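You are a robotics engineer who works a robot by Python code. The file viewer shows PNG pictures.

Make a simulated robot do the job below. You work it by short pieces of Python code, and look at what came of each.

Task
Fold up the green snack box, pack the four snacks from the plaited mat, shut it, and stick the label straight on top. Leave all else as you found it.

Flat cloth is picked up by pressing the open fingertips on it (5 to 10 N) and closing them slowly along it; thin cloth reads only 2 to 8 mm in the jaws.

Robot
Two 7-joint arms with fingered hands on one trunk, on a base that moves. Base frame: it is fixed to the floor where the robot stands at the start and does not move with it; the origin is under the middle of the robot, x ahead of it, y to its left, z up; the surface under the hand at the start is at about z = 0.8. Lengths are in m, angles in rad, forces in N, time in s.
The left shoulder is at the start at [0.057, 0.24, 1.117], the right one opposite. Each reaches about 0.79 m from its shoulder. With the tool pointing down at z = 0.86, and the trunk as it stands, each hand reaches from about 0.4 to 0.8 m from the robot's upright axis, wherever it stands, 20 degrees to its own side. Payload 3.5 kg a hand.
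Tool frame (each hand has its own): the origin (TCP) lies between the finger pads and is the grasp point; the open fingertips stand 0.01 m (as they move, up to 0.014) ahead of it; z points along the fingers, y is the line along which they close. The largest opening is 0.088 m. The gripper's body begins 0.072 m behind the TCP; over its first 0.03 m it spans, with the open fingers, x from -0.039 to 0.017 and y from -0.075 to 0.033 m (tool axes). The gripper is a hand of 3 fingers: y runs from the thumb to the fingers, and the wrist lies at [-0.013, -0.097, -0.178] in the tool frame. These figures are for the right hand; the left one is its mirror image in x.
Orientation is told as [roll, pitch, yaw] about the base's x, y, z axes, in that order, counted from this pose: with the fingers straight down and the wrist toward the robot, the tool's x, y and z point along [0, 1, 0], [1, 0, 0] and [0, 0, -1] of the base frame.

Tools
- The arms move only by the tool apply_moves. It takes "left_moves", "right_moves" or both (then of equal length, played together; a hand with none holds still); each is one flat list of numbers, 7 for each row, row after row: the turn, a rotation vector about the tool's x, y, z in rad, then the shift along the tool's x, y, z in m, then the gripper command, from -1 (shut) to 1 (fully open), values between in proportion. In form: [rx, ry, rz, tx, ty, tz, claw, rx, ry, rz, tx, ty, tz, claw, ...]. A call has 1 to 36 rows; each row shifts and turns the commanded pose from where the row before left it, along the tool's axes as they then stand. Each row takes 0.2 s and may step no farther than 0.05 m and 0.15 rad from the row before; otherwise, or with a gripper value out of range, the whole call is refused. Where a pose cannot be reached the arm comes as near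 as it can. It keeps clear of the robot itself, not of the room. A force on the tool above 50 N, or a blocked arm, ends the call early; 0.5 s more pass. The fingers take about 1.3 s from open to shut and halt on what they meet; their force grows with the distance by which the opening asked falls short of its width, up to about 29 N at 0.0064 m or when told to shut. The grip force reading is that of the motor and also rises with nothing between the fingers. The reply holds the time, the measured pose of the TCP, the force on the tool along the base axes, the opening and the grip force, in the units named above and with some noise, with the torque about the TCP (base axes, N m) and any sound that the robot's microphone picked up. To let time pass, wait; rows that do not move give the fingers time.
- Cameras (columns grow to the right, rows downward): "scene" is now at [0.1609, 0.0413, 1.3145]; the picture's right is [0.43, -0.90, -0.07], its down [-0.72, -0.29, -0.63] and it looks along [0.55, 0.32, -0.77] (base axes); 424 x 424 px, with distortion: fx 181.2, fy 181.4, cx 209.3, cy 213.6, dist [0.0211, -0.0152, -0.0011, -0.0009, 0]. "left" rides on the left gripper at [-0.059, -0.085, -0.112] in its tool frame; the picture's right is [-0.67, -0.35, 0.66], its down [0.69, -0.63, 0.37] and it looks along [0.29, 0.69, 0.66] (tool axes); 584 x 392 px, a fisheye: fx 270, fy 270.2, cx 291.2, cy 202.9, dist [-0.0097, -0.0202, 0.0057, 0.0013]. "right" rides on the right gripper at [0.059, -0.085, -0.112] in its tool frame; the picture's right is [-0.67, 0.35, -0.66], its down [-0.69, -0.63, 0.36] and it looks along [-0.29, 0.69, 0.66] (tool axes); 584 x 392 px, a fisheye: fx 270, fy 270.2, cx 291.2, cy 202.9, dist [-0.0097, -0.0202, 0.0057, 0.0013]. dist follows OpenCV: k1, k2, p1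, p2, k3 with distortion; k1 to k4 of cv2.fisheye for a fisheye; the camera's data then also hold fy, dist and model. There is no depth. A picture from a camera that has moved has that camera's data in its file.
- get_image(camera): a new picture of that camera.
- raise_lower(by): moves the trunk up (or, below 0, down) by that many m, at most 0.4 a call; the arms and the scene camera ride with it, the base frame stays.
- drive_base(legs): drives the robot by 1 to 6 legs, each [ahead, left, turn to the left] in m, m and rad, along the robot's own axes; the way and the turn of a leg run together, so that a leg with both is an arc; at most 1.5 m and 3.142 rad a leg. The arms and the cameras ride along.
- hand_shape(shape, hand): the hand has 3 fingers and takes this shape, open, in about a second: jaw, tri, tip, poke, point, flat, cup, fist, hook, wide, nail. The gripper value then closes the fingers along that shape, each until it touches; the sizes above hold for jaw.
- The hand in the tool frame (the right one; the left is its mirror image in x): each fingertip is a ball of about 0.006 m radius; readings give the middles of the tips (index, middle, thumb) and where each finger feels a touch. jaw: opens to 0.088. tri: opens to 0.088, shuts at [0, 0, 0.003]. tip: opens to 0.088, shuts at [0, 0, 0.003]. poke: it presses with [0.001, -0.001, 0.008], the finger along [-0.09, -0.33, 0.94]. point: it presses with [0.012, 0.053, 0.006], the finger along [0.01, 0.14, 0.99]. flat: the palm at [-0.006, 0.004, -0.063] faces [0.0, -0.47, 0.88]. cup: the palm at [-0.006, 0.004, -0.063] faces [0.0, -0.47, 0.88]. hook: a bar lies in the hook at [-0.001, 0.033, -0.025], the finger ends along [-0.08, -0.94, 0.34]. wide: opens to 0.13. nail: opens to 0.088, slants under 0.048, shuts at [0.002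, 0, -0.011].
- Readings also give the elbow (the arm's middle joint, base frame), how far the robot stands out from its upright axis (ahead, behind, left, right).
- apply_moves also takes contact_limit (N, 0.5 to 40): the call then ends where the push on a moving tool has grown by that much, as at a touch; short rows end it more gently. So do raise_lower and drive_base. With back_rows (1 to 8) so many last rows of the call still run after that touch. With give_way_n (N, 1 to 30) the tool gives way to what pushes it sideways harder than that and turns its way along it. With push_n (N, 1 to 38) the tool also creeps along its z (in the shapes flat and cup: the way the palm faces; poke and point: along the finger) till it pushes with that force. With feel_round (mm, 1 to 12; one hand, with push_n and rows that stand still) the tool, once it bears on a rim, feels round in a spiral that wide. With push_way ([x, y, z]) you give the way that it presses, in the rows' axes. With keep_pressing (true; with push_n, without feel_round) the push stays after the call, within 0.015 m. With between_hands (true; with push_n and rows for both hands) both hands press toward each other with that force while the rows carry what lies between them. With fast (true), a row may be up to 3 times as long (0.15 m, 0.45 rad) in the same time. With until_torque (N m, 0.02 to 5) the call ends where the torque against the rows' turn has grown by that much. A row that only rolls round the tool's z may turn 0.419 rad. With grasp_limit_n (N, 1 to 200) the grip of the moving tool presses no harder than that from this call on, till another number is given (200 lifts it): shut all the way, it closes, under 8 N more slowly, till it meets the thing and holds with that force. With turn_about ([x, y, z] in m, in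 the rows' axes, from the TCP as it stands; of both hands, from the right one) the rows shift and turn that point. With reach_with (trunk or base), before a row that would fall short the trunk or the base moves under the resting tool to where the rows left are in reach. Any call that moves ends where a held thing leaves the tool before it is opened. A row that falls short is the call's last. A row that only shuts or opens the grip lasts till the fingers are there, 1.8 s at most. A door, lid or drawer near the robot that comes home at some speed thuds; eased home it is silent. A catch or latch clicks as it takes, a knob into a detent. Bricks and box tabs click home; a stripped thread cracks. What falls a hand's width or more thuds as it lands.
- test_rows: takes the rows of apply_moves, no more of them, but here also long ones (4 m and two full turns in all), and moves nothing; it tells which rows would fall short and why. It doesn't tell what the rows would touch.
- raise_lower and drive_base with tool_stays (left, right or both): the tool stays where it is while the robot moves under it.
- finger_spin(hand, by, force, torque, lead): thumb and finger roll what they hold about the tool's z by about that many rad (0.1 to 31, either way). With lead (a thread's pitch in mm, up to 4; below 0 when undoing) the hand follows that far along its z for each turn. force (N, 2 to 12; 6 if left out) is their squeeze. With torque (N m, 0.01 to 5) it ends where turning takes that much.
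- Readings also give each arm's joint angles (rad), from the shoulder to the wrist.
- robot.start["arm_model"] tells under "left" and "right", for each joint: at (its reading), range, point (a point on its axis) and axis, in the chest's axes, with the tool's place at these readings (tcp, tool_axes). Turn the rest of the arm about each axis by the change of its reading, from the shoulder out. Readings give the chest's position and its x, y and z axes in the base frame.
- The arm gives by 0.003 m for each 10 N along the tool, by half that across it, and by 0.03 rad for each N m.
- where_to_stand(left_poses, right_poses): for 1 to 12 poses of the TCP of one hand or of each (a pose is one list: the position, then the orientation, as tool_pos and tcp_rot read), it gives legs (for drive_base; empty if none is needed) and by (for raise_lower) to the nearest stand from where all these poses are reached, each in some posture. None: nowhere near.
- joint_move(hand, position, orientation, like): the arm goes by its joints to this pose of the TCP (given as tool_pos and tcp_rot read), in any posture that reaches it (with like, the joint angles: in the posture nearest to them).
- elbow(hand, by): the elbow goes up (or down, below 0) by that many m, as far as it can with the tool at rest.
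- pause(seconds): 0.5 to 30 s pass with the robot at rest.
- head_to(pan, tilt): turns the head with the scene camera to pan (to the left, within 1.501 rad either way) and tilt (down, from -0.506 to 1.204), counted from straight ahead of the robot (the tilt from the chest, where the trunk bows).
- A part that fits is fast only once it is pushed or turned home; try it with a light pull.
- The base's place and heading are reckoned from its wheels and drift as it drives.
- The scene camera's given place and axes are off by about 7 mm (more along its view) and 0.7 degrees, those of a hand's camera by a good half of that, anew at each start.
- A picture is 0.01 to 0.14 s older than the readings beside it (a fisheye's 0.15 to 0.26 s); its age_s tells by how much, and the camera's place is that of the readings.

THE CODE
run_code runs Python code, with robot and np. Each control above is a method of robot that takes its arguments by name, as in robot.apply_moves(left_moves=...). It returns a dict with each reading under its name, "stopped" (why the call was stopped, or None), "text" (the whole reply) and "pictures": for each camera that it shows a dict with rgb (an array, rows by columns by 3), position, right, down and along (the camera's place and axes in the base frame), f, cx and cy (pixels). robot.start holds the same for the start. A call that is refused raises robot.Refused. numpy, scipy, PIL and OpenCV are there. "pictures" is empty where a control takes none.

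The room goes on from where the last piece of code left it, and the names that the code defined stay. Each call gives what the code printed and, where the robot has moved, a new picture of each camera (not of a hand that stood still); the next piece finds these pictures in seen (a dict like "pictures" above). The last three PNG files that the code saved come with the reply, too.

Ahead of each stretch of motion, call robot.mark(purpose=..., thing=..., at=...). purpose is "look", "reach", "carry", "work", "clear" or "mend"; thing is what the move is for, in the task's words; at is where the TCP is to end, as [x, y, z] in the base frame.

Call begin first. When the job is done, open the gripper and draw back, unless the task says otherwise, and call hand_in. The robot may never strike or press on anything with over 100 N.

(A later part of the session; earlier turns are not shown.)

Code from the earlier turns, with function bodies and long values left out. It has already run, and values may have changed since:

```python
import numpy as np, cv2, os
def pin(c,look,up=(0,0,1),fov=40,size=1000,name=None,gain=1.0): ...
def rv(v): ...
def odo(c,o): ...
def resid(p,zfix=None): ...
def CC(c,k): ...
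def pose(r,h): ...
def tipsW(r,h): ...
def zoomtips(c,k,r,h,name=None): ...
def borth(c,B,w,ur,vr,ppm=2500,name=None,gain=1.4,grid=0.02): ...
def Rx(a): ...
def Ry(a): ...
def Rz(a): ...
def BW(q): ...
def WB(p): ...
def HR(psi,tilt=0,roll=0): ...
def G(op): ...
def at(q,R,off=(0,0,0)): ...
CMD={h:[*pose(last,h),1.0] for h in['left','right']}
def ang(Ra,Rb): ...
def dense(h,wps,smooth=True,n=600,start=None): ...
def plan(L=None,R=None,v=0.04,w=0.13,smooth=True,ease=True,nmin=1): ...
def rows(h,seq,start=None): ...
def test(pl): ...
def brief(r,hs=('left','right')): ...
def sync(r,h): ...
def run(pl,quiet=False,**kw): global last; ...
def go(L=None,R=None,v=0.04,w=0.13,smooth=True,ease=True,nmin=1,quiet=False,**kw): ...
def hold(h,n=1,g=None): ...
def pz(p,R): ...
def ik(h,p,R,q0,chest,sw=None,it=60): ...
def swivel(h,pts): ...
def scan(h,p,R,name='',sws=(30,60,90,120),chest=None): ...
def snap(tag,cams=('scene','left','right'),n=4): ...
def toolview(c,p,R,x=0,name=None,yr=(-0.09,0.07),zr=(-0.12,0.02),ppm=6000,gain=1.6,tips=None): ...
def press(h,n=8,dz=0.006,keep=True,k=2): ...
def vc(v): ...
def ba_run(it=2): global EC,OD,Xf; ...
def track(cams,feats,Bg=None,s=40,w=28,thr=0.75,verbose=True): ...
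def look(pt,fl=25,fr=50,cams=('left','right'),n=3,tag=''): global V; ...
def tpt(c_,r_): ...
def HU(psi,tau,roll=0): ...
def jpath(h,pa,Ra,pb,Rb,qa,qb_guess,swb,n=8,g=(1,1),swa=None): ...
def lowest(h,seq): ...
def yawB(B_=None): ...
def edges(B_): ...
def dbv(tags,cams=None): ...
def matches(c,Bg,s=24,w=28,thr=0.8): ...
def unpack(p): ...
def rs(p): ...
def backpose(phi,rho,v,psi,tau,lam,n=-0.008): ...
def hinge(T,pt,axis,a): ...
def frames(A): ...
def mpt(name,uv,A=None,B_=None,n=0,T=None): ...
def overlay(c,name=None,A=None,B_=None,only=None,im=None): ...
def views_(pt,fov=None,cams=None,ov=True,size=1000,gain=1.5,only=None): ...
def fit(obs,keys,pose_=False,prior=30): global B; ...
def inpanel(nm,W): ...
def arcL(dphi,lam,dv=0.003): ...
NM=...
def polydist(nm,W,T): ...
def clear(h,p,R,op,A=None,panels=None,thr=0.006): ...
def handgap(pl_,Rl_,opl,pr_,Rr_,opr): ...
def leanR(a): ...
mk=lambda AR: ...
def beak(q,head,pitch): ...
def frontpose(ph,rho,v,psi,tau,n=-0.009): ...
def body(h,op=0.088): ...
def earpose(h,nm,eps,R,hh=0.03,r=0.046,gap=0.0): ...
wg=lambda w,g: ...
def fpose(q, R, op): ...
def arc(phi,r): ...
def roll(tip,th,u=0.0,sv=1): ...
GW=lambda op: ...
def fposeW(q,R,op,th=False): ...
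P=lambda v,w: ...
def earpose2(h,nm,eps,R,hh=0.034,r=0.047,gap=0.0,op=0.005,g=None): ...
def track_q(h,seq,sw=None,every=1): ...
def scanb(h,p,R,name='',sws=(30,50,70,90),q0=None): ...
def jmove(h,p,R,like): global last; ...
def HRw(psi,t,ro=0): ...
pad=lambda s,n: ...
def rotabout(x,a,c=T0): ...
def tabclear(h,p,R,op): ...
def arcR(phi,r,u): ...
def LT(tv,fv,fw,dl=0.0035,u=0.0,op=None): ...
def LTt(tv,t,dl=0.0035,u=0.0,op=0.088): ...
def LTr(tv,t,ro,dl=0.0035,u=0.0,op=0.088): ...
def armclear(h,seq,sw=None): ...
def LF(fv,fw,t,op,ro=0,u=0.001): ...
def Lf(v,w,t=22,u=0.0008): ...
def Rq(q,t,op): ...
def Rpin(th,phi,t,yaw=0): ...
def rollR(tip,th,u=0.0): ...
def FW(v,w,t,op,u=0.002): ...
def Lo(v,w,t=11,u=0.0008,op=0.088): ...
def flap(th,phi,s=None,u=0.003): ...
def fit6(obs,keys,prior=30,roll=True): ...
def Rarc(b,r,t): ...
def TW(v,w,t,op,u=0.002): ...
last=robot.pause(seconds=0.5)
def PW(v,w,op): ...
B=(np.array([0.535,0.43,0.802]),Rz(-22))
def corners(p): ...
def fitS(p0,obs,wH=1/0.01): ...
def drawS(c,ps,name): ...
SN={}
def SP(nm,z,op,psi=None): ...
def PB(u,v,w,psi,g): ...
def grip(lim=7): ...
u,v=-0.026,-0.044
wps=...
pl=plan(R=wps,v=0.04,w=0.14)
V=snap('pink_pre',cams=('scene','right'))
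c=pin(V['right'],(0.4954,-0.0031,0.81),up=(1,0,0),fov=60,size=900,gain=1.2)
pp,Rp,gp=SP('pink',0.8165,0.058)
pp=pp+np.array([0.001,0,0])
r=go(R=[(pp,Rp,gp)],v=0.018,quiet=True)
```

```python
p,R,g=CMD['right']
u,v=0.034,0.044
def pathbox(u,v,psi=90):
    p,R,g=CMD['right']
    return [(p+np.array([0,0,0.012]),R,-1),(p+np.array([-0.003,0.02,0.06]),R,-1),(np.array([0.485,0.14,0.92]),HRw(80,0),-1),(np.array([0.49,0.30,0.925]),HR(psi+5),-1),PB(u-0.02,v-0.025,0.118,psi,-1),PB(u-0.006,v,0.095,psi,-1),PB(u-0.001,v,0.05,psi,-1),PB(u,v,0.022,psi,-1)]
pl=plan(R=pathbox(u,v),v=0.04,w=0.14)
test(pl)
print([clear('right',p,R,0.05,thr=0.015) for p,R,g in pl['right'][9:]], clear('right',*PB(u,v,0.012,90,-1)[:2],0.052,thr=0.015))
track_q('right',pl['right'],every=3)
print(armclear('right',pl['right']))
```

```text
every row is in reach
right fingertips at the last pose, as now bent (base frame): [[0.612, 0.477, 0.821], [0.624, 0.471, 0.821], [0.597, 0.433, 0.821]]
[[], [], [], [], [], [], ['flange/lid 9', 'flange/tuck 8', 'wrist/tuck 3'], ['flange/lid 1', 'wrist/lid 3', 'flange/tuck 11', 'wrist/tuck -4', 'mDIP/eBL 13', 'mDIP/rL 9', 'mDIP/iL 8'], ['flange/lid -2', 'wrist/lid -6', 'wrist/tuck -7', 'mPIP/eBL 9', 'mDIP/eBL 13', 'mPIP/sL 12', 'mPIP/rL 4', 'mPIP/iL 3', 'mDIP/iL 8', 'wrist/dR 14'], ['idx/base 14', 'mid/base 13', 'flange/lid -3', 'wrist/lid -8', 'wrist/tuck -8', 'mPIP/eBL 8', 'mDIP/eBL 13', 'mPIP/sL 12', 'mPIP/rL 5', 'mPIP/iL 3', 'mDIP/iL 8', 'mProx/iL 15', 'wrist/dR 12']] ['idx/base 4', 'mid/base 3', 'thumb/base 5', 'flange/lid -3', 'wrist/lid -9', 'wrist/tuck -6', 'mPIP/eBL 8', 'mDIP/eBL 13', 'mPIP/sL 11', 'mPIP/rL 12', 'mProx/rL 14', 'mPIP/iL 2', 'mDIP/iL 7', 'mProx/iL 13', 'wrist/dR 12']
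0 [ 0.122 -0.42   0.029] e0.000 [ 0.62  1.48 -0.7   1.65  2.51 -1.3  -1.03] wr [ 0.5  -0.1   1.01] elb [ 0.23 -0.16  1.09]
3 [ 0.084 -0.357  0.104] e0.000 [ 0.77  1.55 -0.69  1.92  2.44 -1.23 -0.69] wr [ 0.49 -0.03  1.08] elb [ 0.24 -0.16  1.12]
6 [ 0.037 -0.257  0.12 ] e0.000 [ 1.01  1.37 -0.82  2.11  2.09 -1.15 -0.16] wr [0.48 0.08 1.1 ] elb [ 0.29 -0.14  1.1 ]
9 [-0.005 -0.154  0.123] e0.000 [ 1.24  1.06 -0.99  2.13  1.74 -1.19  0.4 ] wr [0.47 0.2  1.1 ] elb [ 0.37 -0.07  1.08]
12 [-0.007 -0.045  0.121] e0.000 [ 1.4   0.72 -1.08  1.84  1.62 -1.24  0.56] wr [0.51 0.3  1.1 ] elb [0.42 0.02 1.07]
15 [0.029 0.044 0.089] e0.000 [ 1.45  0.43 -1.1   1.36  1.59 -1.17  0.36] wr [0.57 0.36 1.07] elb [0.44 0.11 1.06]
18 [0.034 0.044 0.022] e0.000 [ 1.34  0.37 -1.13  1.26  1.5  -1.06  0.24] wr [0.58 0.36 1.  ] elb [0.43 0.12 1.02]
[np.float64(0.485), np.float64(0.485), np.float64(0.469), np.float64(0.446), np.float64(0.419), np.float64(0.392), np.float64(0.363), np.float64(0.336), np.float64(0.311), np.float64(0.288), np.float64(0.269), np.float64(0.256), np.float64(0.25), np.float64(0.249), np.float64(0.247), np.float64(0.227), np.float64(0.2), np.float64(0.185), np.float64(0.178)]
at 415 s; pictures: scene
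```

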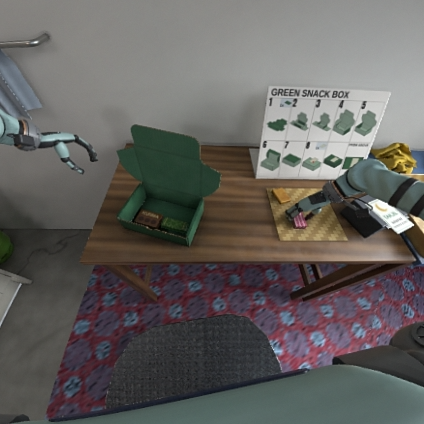

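```python
for psi,ro in [(86,5),(86,-5),(85,6),(85,-6),(88,7),(88,-7)]:
    R=HR(psi,0,ro)
    print(psi,ro,[clear('right',BW((0.034,0.040,w)),R,0.052,thr=0.012) for w in (0.09,0.05,0.012)])
```

```text
86 5 [['flange/lid -3', 'flange/tuck -3', 'wrist/tuck -10'], ['flange/lid -7', 'wrist/lid -7', 'flange/tuck 6', 'wrist/tuck -14', 'mDIP/iL 12', 'wrist/dR 11'], ['idx/base 4', 'mid/base 2', 'thumb/base 5', 'mMCP/lid 11', 'heel/lid 9', 'flange/lid -10', 'wrist/lid -17', 'wrist/tuck -14', 'mPIP/iL 7', 'mDIP/iL 12', 'wrist/dR 1']]
86 -5 [[], ['mDIP/iL 12'], ['idx/base 4', 'mid/base 4', 'thumb/base 5', 'flange/lid 11', 'mPIP/iL 7', 'mDIP/iL 12']]
85 6 [['flange/lid -4', 'flange/tuck -5', 'wrist/tuck -12'], ['heel/lid 11', 'flange/lid -8', 'wrist/lid -8', 'flange/tuck 6', 'wrist/tuck -15', 'wrist/dR 10'], ['idx/base 5', 'mid/base 2', 'thumb/base 5', 'mPIP/back 11', 'mProx/back 12', 'mMCP/lid 10', 'heel/lid 8', 'flange/lid -11', 'wrist/lid -19', 'wrist/tuck -15', 'mPIP/iL 8', 'wrist/dR 0']]
85 -6 [[], ['mDIP/iL 12'], ['idx/base 3', 'mid/base 4', 'thumb/base 5', 'mPIP/iL 7', 'mDIP/iL 12']]
88 7 [['heel/lid 11', 'flange/lid -9', 'flange/tuck -10', 'wrist/tuck -20'], ['heel/lid 8', 'flange/lid -13', 'wrist/lid -15', 'flange/tuck 3', 'wrist/tuck -24', 'mDIP/iL 11', 'wrist/dR 6'], ['idx/base 5', 'mid/base 2', 'thumb/base 5', 'mMCP/lid 10', 'heel/lid 5', 'flange/lid -16', 'wrist/lid -27', 'wrist/tuck -23', 'mPIP/iL 7', 'mDIP/iL 11', 'wrist/dR -3']]
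88 -7 [[], ['mDIP/iL 11'], ['idx/base 3', 'mid/base 4', 'thumb/base 5', 'mPIP/eBL 12', 'mPIP/iL 6', 'mDIP/iL 11']]
at 415 s; pictures: none, as the robot has not moved
```

```python
u,v=0.0345,0.040
RB=HR(87,0,-5.5)
def pathbox(u,v,RB):
    p,R,g=CMD['right']
    return [(p+np.array([0,0,0.012]),R,-1),(p+np.array([-0.003,0.02,0.06]),R,-1),(np.array([0.485,0.14,0.92]),HRw(78,0,-2),-1),(BW((u-0.035,min(v-0.08,-0.10),0.122)),HR(92,0,-5),-1),(BW((u-0.015,v-0.02,0.115)),RB,-1),(BW((u-0.004,v,0.092)),RB,-1),(BW((u-0.001,v,0.05)),RB,-1),(BW((u,v,0.026)),RB,-1)]
pl=plan(R=pathbox(u,v,RB),v=0.04,w=0.14)
cl=[clear('right',p,R,0.04,thr=0.005) for p,R,g in pl['right'][8:]]
print(cl)
assert not any(cl)
robot.mark(purpose='carry',thing='pink layered snack',at=list(map(float,BW((u,v,0.014)))))
r=run(pl,grasp_limit_n=8)
if not r['stopped']:
    r=go(R=[(BW((u,v,0.010)),RB,-1)],v=0.004,ease=False,contact_limit=2.5)
```

```text
[[], [], [], [], [], [], [], [], [], []]
t 419.9 stopped: None {}
  right tcpB [0.0359 0.0408 0.024 ] err [ 1.6  0.2 -2. ] 0.002 F [ 0.1 -0.2  0.1] open 0.0311 8.1 elbow [0.4261, 0.1097, 1.0238]
    tipsB [[0.0325, 0.0613, 0.0203], [0.0462, 0.0604, 0.0225], [0.0345, 0.0175, 0.0219]] q [1.332, 0.391, -1.148, 1.374, 1.311, -1.086, 0.428]
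   > right_touch: [[0.005, 0.0171, 0.003], [-0.0088, 0.0167, 0.003], [0.0, -0.0192, 0.002]]
   > right joints allow a turn about the tool's z of: [2.094, -1.047]
t 421.6 stopped: stopped in row 5 (right hand): the force on the tool changed by as much as was asked; the commanded pose now lies on the row's line, as far along as the tool got {}
  right tcpB [0.0345 0.0411 0.0119] err [0. 0. 0.] 0.0 F [ 1.4 -0.   0.4] open 0.0313 8.3 elbow [0.4248, 0.1112, 1.0161]
    tipsB [[0.0312, 0.0616, 0.0082], [0.0449, 0.0607, 0.0103], [0.0337, 0.0173, 0.01]] q [1.312, 0.379, -1.155, 1.353, 1.288, -1.063, 0.412]
   > right_touch: [[0.0051, 0.0172, 0.0033], [-0.0093, 0.0166, 0.0029], [-0.0004, -0.0194, 0.0027]]
   > right joints allow a turn about the tool's z of: [1.92, -1.047]
   > stopped in row 5 (right hand): the force on the tool changed by as much as was asked; the commanded pose now lies on the row's line, as far along as the tool got
at 422 s; pictures: scene, right
```

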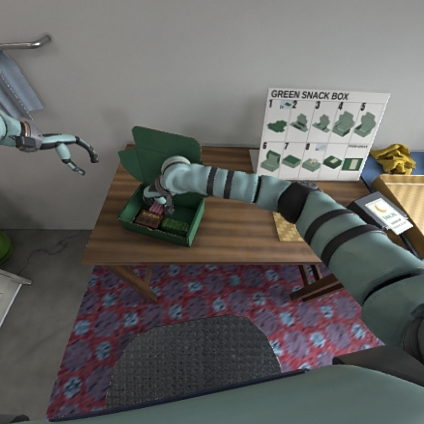

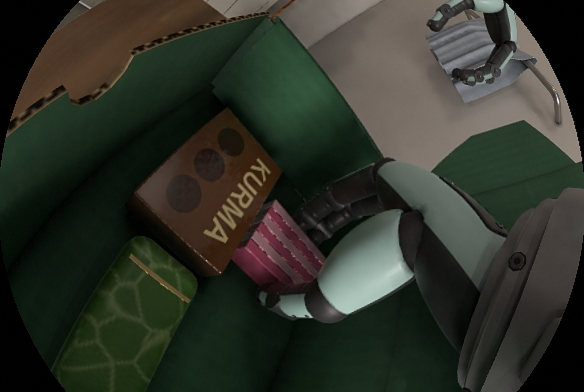

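```python
robot.mark(purpose='clear',thing='pink layered snack',at=list(map(float,BW((u-0.01,v,0.11)))))
g1=GW(0.049)
r=run({'right':[(BW((u,v,0.013)),RB,g1)]*3},quiet=True)
pp,Rp,gp=SP('orange',0.8155,0.066)
wps=[(BW((u-0.001,v,0.04)),RB,g1),(BW((u-0.004,v-0.002,0.08)),RB,g1),(BW((u-0.02,v-0.03,0.108)),RB,g1),(BW((u-0.03,-0.12,0.112)),HR(98,0,-4),g1),(np.array([0.53,0.17,0.905]),HRw(88,0,-1),gp),(pp+np.array([-0.008,0.02,0.06]),Rp,gp),(pp+np.array([0,0,0.038]),Rp,gp)]
pl=plan(R=wps,v=0.04,w=0.14)
cl=[clear('right',p,R,0.05,thr=0.004) for p,R,g in pl['right'][:12]]
print(cl); test(pl)
track_q('right',pl['right'],every=4)
assert not any(cl)
robot.mark(purpose='reach',thing='orange snack',at=list(map(float,pp)))
r=run(pl)
V=snap('orange_pre',cams=('scene','right'))
c=pin(V['right'],(0.6031,0.0109,0.81),up=(1,0,0),fov=60,size=900,gain=1.2)
drawS(c,[SN['orange']],'r.png')
```

```text
[[], [], [], [], [], [], [], [], [], [], [], []]
every row is in reach
right fingertips at the last pose, as now bent (base frame): [[0.591, 0.038, 0.85], [0.604, 0.041, 0.851], [0.607, -0.021, 0.851]]
0 [0.034 0.04  0.028] e0.000 [ 1.34  0.39 -1.14  1.37  1.32 -1.09  0.43] wr [0.56 0.37 1.01] elb [0.43 0.11 1.02]
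4 [ 0.    -0.045  0.111] e0.000 [ 1.36  0.7  -1.07  1.87  1.51 -1.27  0.58] wr [0.5  0.3  1.09] elb [0.42 0.03 1.06]
8 [ 0.042 -0.188  0.109] e0.000 [ 1.14  1.13 -0.92  1.99  1.96 -1.2  -0.08] wr [0.51 0.15 1.09] elb [ 0.35 -0.09  1.08]
12 [ 0.14  -0.304  0.093] e0.000 [ 1.04  1.24 -0.83  1.56  2.48 -1.54 -0.77] wr [0.58 0.   1.07] elb [ 0.32 -0.12  1.08]
16 [ 0.213 -0.364  0.052] e0.000 [ 1.1   1.09 -0.86  1.02  2.62 -1.88 -1.08] wr [ 0.63 -0.08  1.03] elb [ 0.35 -0.09  1.06]
t 426.7 stopped: None {}
  right tcpB [ 0.2134 -0.3687  0.0542] err [-1.9 -4.6  2.7] 0.006 F [ 0.   0.4 -0.5] open 0.0666 0.1 elbow [0.3407, -0.09, 1.0628]
    tipsB [[0.1875, -0.3404, 0.0505], [0.1976, -0.3318, 0.0514], [0.2355, -0.4012, 0.0518]] q [1.072, 1.098, -0.822, 1.035, 2.615, -1.887, -1.066]
   > right joints allow a turn about the tool's z of: [3.142, -0.873]
at 427 s; pictures: scene, right, r.png
```

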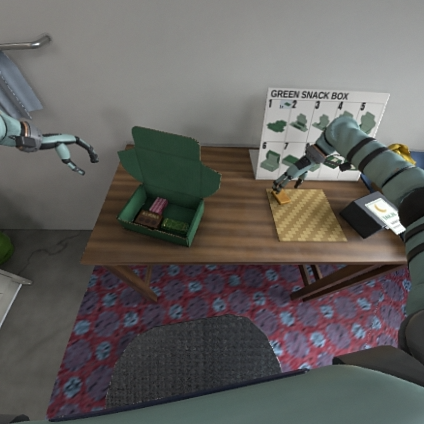

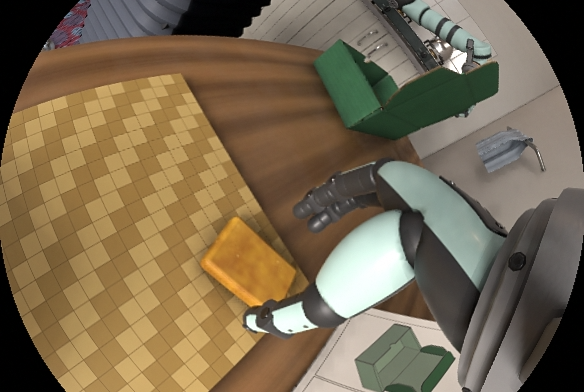

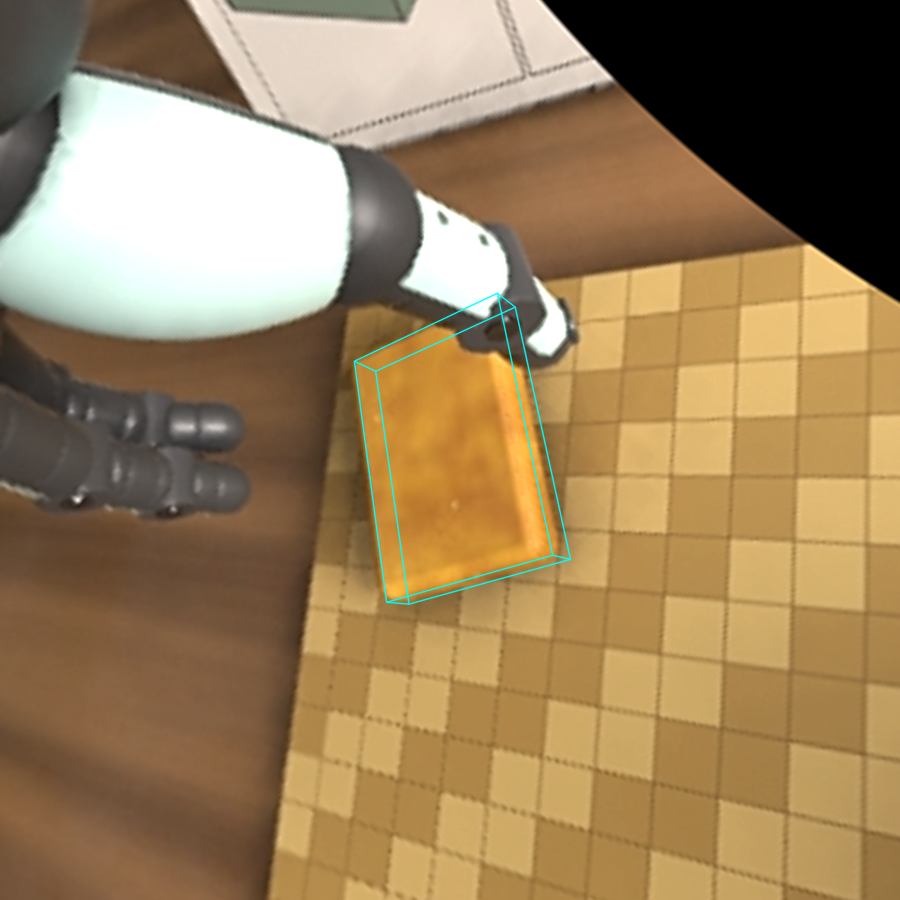

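```python
pp,Rp,gp=SP('orange',0.8157,0.066)
pp=pp+np.array([0.0,0.001,0])
r=go(R=[(pp,Rp,gp)],v=0.016,quiet=True)
brief(r,('right',))
grip(8)
print(last['right_tool_pos'],last['right_touch'],last['right_fingertips'])
```

```text
t 428.8 stopped: None {}
  right tcpB [ 0.2117 -0.3657  0.0149] err [-2.2 -2.1  1.2] 0.004 F [ 0.1 -0.3  0.1] open 0.0666 0.2 elbow [0.3446, -0.0836, 1.0398]
    tipsB [[0.1856, -0.3375, 0.0112], [0.1956, -0.3288, 0.012], [0.234, -0.398, 0.0126]] q [1.03, 1.033, -0.815, 0.972, 2.552, -1.847, -1.147]
   > right joints allow a turn about the tool's z of: [3.142, -2.793]
t 430.5 stopped: None {}
  right tcpB [ 0.2117 -0.3657  0.0148] err [-2.2 -2.1  1.1] 0.004 F [ 0.2  0.1 -0.4] open 0.0396 7.8 elbow [0.3446, -0.0836, 1.0398]
    tipsB [[0.1941, -0.3487, 0.0116], [0.2043, -0.3412, 0.012], [0.2273, -0.3887, 0.0127]] q [1.03, 1.033, -0.815, 0.972, 2.552, -1.847, -1.147]
   > left_mean force: [-0.06, -0.09, -0.16]
   > right_mean force: [0.01, 0.02, -0.1]
   > right_touch: [[0.0057, 0.0205, 0.0032], [-0.0089, 0.0197, 0.0031], [0.0, -0.0231, 0.0025]]
   > right joints allow a turn about the tool's z of: [3.142, -2.793]
[0.5999, 0.0096, 0.8168] [[0.0057, 0.0205, 0.0032], [-0.0089, 0.0197, 0.0031], [0.0, -0.0231, 0.0025]] [[0.0044, 0.024, 0.0032], [-0.0082, 0.0242, 0.0028], [0.0006, -0.0279, 0.0021]]
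at 430 s; pictures: scene, right
```

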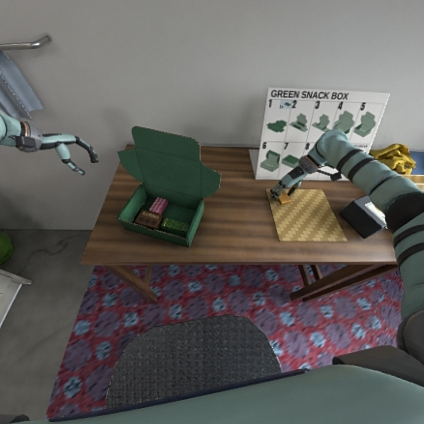

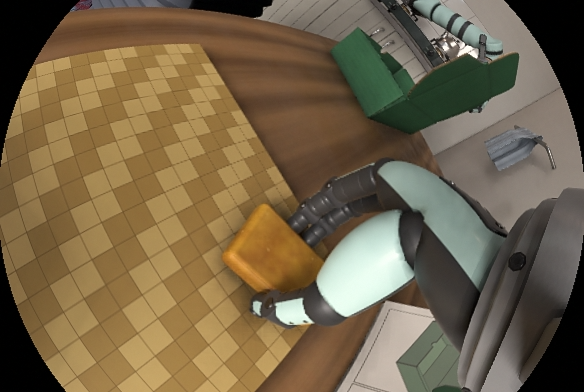

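```python
u,v=0.029,-0.034
RB=HR(88,0,-5)
p,R,g=CMD['right']
wps=[(p+np.array([0,0,0.012]),R,-1),(p+np.array([-0.012,0.02,0.06]),R,-1),(np.array([0.535,0.16,0.915]),HRw(88,0,-2),-1),(BW((u-0.025,-0.15,0.12)),HR(96,0,-5),-1),(BW((u-0.012,v-0.025,0.115)),RB,-1),(BW((u-0.003,v,0.09)),RB,-1),(BW((u-0.001,v,0.05)),RB,-1),(BW((u,v,0.025)),RB,-1)]
pl=plan(R=wps,v=0.04,w=0.14)
cl=[clear('right',p,R,0.045,thr=0.005) for p,R,g in pl['right'][6:]]
print(cl, clear('right',BW((u,v,0.013)),RB,0.057,thr=0.012))
assert not any(cl)
robot.mark(purpose='carry',thing='orange snack',at=list(map(float,BW((u,v,0.013)))))
r=run(pl,grasp_limit_n=8)
if not r['stopped']:
    r=go(R=[(BW((u,v,0.009)),RB,-1)],v=0.004,ease=False,contact_limit=2.5)
```

```text
[[], [], [], [], [], [], [], [], [], []] ['idx/base 5', 'mid/base 5', 'thumb/base 6']
t 434.8 stopped: None {}
  right tcpB [ 0.0317 -0.0345  0.0262] err [ 2.2 -1.6  1.2] 0.001 F [-0.3  0.2 -0.5] open 0.0305 8.1 elbow [0.4099, 0.0354, 1.0205]
    tipsB [[0.0274, -0.0139, 0.0224], [0.0407, -0.0145, 0.0246], [0.0304, -0.0584, 0.0249]] q [1.229, 0.627, -1.134, 1.691, 1.307, -1.117, 0.485]
   > right_touch: [[0.0054, 0.0161, 0.002], [-0.0091, 0.016, 0.0029], [0.0006, -0.0199, 0.0035]]
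   > right joints allow a turn about the tool's z of: [1.92, -1.92]
t 436.6 stopped: stopped in row 5 (right hand): the force on the tool changed by as much as was asked; the commanded pose now lies on the row's line, as far along as the tool got {}
  right tcpB [ 0.0292 -0.0351  0.0114] err [0. 0. 0.] 0.0 F [-0.5 -0.   0.7] open 0.0304 7.8 elbow [0.404, 0.0395, 1.0107]
    tipsB [[0.0249, -0.0145, 0.0076], [0.0387, -0.0166, 0.0089], [0.0279, -0.059, 0.0101]] q [1.204, 0.611, -1.143, 1.672, 1.274, -1.093, 0.473]
   > right_touch: [[0.0049, 0.0159, 0.0024], [-0.009, 0.0153, 0.003], [0.0003, -0.0199, 0.0022]]
   > right joints allow a turn about the tool's z of: [2.094, -1.92]
   > stopped in row 5 (right hand): the force on the tool changed by as much as was asked; the commanded pose now lies on the row's line, as far along as the tool got
at 437 s; pictures: scene, right
```

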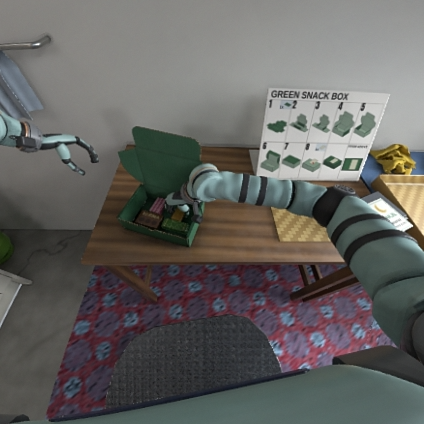

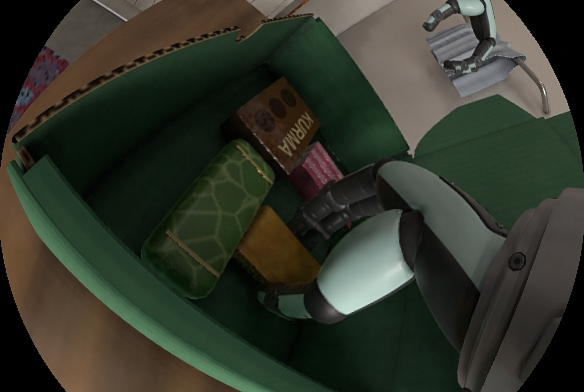

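```python
V=snap('orange_in')
c=pin(V['right'],BW((0.015,-0.035,0.01)),up=B[1][:,0],fov=60,size=900,gain=2.5,name='r.png')
c=pin(V['left'],BW((0.0,-0.0,0.02)),up=(0,0,1),fov=50,size=900,gain=2.5,name='l.png')
```

```text
at 437 s; pictures: r.png, l.png
```

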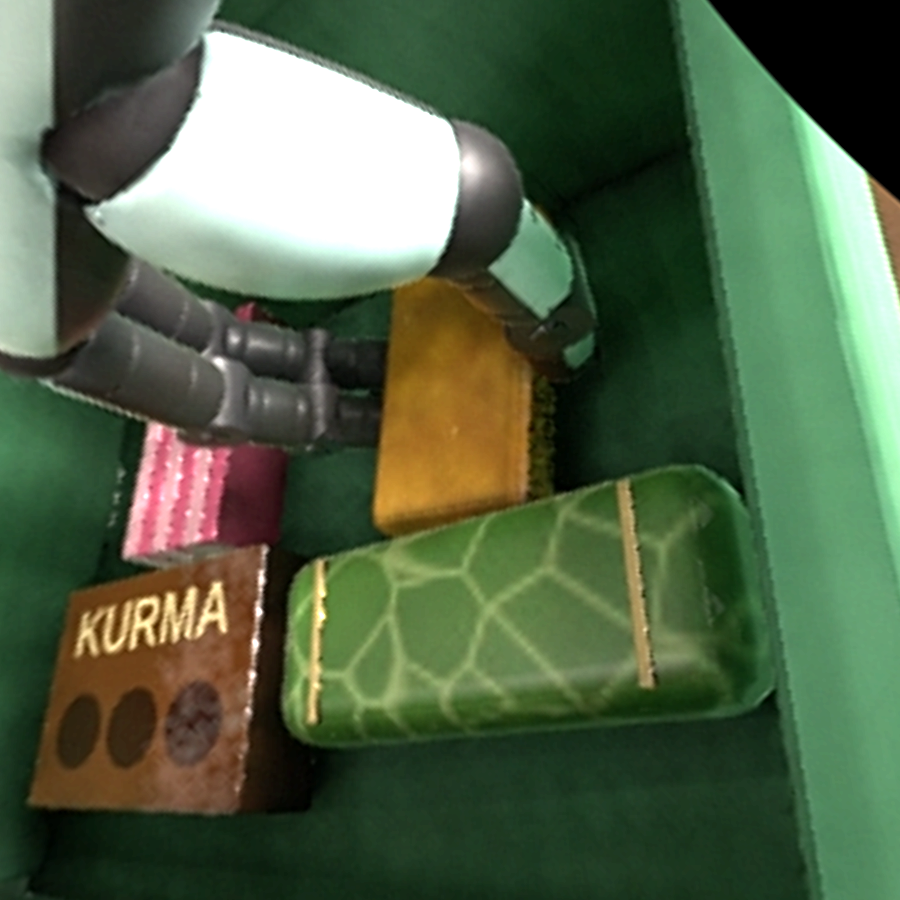

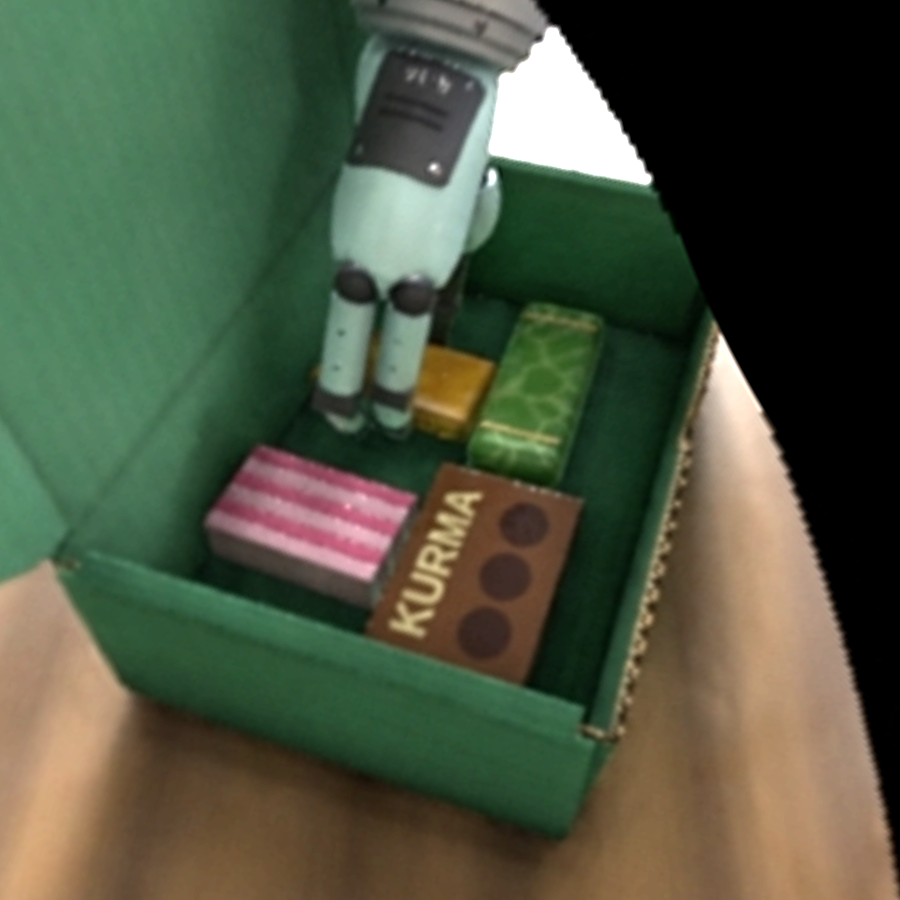

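```python
robot.mark(purpose='clear',thing='orange snack',at=list(map(float,BW((u-0.01,v,0.10)))))
g1=GW(0.057)
r=run({'right':[(BW((u,v,0.013)),RB,g1)]*3},quiet=True)
print(r['right_opening'],r.get('right_touch'),r.get('heard'))
wps=[(BW((u-0.001,v,0.04)),RB,g1),(BW((u-0.006,v,0.075)),RB,g1),(BW((u-0.02,v,0.105)),HR(80,0,-4),g1)]
pl=plan(R=wps,v=0.035,w=0.14)
cl=[clear('right',p,R,0.057,thr=0.004) for p,R,g in pl['right']]
print(cl)
r=run(pl)
V=snap('packed')
c=pin(V['right'],BW((0.0,-0.0,0.01)),up=B[1][:,0],fov=60,size=900,gain=2.2,name='r.png')
c=pin(V['left'],BW((0.0,-0.0,0.02)),up=(0,0,1),fov=50,size=900,gain=2.2,name='l.png')
```

```text
0.0488 None None
[[], [], [], [], []]
t 439.2 stopped: None {}
  right tcpB [ 0.0099 -0.0335  0.1052] err [1.1 0.1 0.2] 0.005 F [-0.  -0.1 -0.3] open 0.0581 0.1 elbow [0.4249, 0.0352, 1.0671]
    tipsB [[0.0116, 0.001, 0.1013], [0.0245, -0.0017, 0.1021], [0.0036, -0.0689, 0.1017]] q [1.381, 0.667, -1.108, 1.85, 1.384, -1.326, 0.871]
   > right joints allow a turn about the tool's z of: [1.396, -2.094]
at 439 s; pictures: scene, right, r.png, l.png
```

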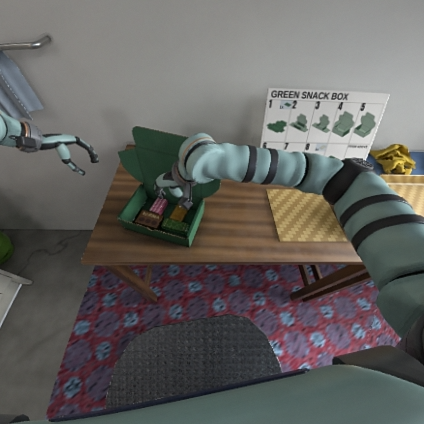

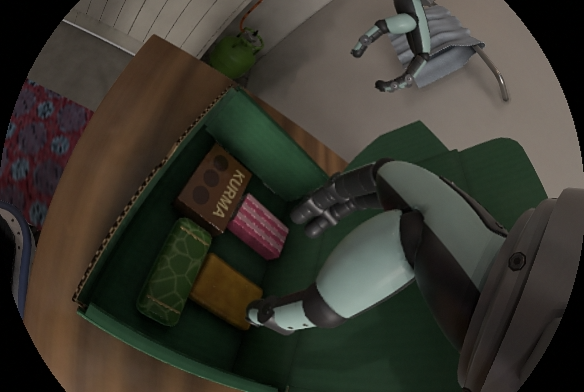

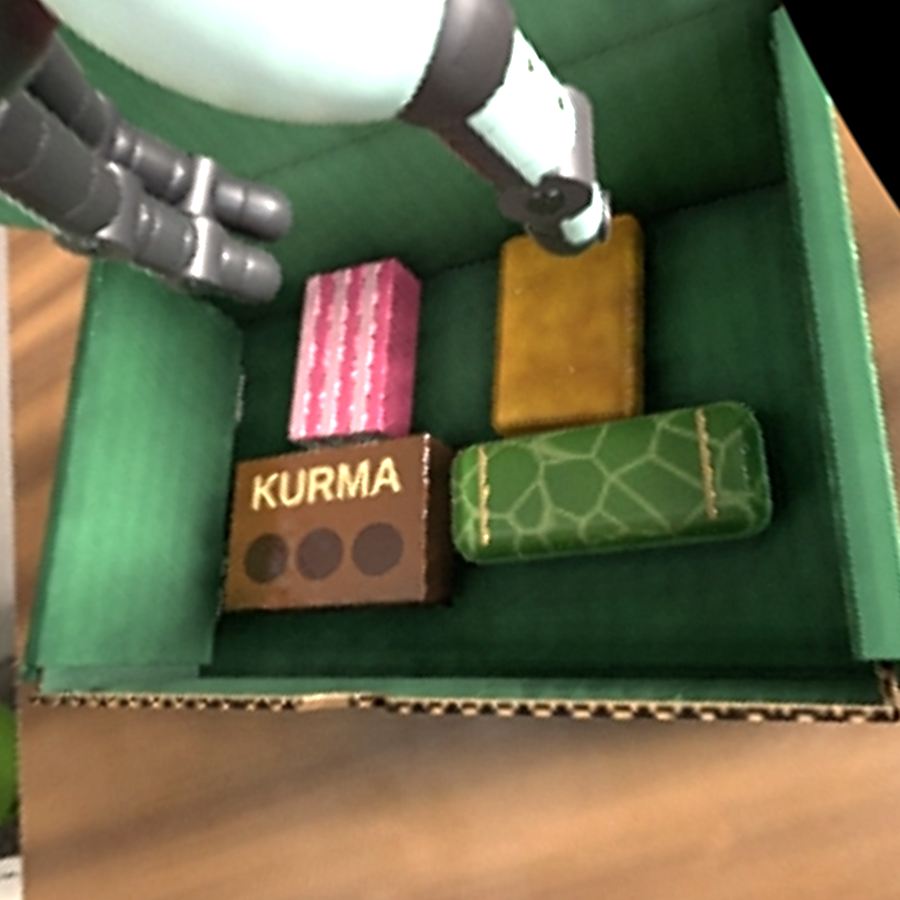

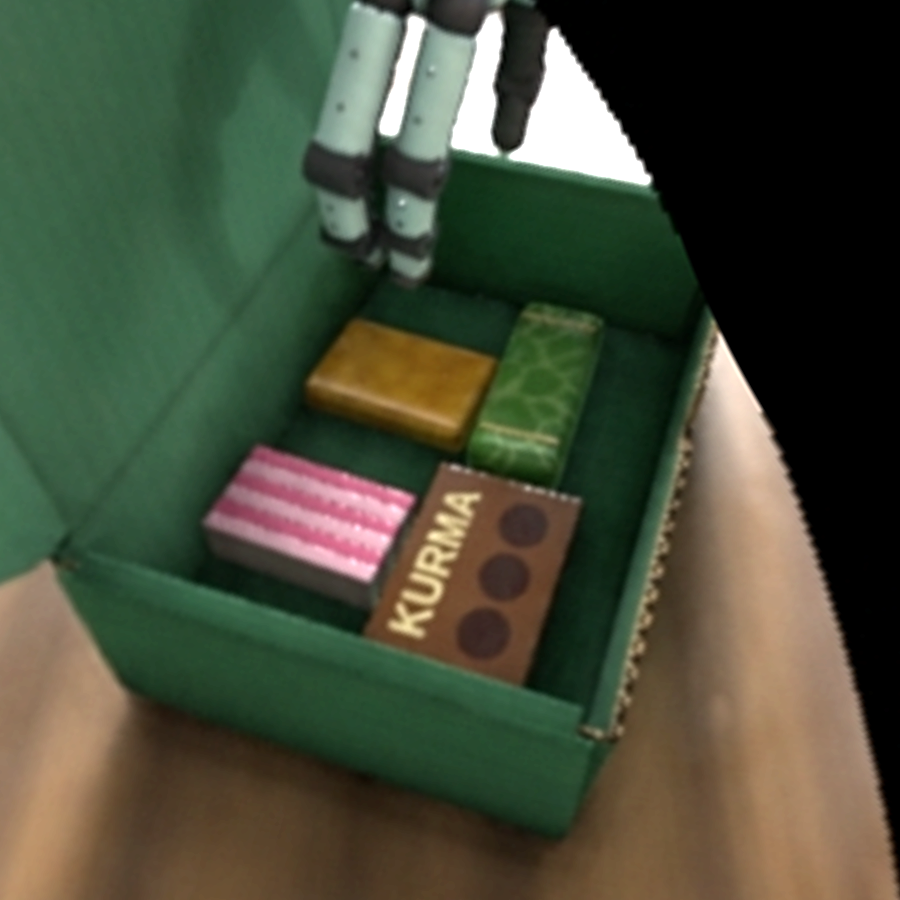

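```python
views_(BW((0.05,0,0.14)),fov={'scene':50,'left':85,'right':100},ov=True,gain=1.6)
import dis
rs=[c for c in fit.__code__.co_consts if hasattr(c,'co_code')]
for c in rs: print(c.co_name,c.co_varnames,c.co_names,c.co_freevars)
for op in (0.0,0.04,0.088):
    P_,r_=body('right',op)
    print(op,[(n,np.round(p,3).tolist(),round(float(x),4)) for n,p,x in zip(NM,P_,r_)])
```

```text
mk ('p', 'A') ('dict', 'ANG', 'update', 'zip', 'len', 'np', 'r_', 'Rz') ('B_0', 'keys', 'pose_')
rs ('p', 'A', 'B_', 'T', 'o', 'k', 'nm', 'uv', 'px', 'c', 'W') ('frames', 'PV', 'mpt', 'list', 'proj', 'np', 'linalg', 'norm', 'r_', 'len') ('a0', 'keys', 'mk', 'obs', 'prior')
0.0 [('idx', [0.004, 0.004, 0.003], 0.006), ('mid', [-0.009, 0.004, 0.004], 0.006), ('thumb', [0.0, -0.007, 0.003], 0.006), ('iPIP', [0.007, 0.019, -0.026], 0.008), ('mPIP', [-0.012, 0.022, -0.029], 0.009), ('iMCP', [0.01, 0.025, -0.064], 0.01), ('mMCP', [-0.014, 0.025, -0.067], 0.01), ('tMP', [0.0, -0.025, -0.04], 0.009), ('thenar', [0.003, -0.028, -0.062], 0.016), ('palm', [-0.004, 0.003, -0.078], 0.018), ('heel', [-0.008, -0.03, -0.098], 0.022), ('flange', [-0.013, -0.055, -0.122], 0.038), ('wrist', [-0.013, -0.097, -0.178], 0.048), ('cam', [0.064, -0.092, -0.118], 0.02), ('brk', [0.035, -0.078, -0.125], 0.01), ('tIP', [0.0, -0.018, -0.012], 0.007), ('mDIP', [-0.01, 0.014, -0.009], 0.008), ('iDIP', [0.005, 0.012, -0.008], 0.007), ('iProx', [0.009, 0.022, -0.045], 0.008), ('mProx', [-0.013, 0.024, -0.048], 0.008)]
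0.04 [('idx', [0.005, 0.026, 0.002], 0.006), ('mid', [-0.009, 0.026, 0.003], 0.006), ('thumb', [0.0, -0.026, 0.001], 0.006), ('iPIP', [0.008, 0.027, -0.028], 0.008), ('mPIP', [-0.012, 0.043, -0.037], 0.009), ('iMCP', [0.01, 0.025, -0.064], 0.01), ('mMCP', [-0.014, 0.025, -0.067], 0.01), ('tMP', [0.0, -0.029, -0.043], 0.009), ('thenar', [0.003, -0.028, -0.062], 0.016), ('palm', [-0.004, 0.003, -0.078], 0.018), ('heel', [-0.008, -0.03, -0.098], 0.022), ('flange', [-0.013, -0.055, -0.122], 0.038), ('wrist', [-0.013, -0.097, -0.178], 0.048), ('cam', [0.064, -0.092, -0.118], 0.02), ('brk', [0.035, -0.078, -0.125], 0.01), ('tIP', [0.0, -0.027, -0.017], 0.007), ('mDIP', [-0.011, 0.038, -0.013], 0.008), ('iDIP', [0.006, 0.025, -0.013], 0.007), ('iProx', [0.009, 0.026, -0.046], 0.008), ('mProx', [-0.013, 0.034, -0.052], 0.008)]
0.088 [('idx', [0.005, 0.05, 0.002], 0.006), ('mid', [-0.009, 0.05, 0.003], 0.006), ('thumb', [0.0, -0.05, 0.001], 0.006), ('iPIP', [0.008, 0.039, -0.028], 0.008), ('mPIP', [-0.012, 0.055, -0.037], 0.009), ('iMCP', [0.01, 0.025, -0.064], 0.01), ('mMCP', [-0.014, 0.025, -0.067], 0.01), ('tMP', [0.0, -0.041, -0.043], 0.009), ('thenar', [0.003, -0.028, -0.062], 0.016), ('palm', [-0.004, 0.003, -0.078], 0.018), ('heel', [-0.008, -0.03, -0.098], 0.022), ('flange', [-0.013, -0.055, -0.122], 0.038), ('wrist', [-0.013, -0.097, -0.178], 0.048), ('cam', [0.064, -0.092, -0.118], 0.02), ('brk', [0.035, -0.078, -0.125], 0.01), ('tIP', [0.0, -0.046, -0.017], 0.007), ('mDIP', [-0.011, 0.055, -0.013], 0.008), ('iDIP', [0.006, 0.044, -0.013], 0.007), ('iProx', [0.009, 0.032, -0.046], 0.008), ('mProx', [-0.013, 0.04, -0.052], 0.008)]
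at 439 s; pictures: v_scene.png, v_left.png, v_right.png
```

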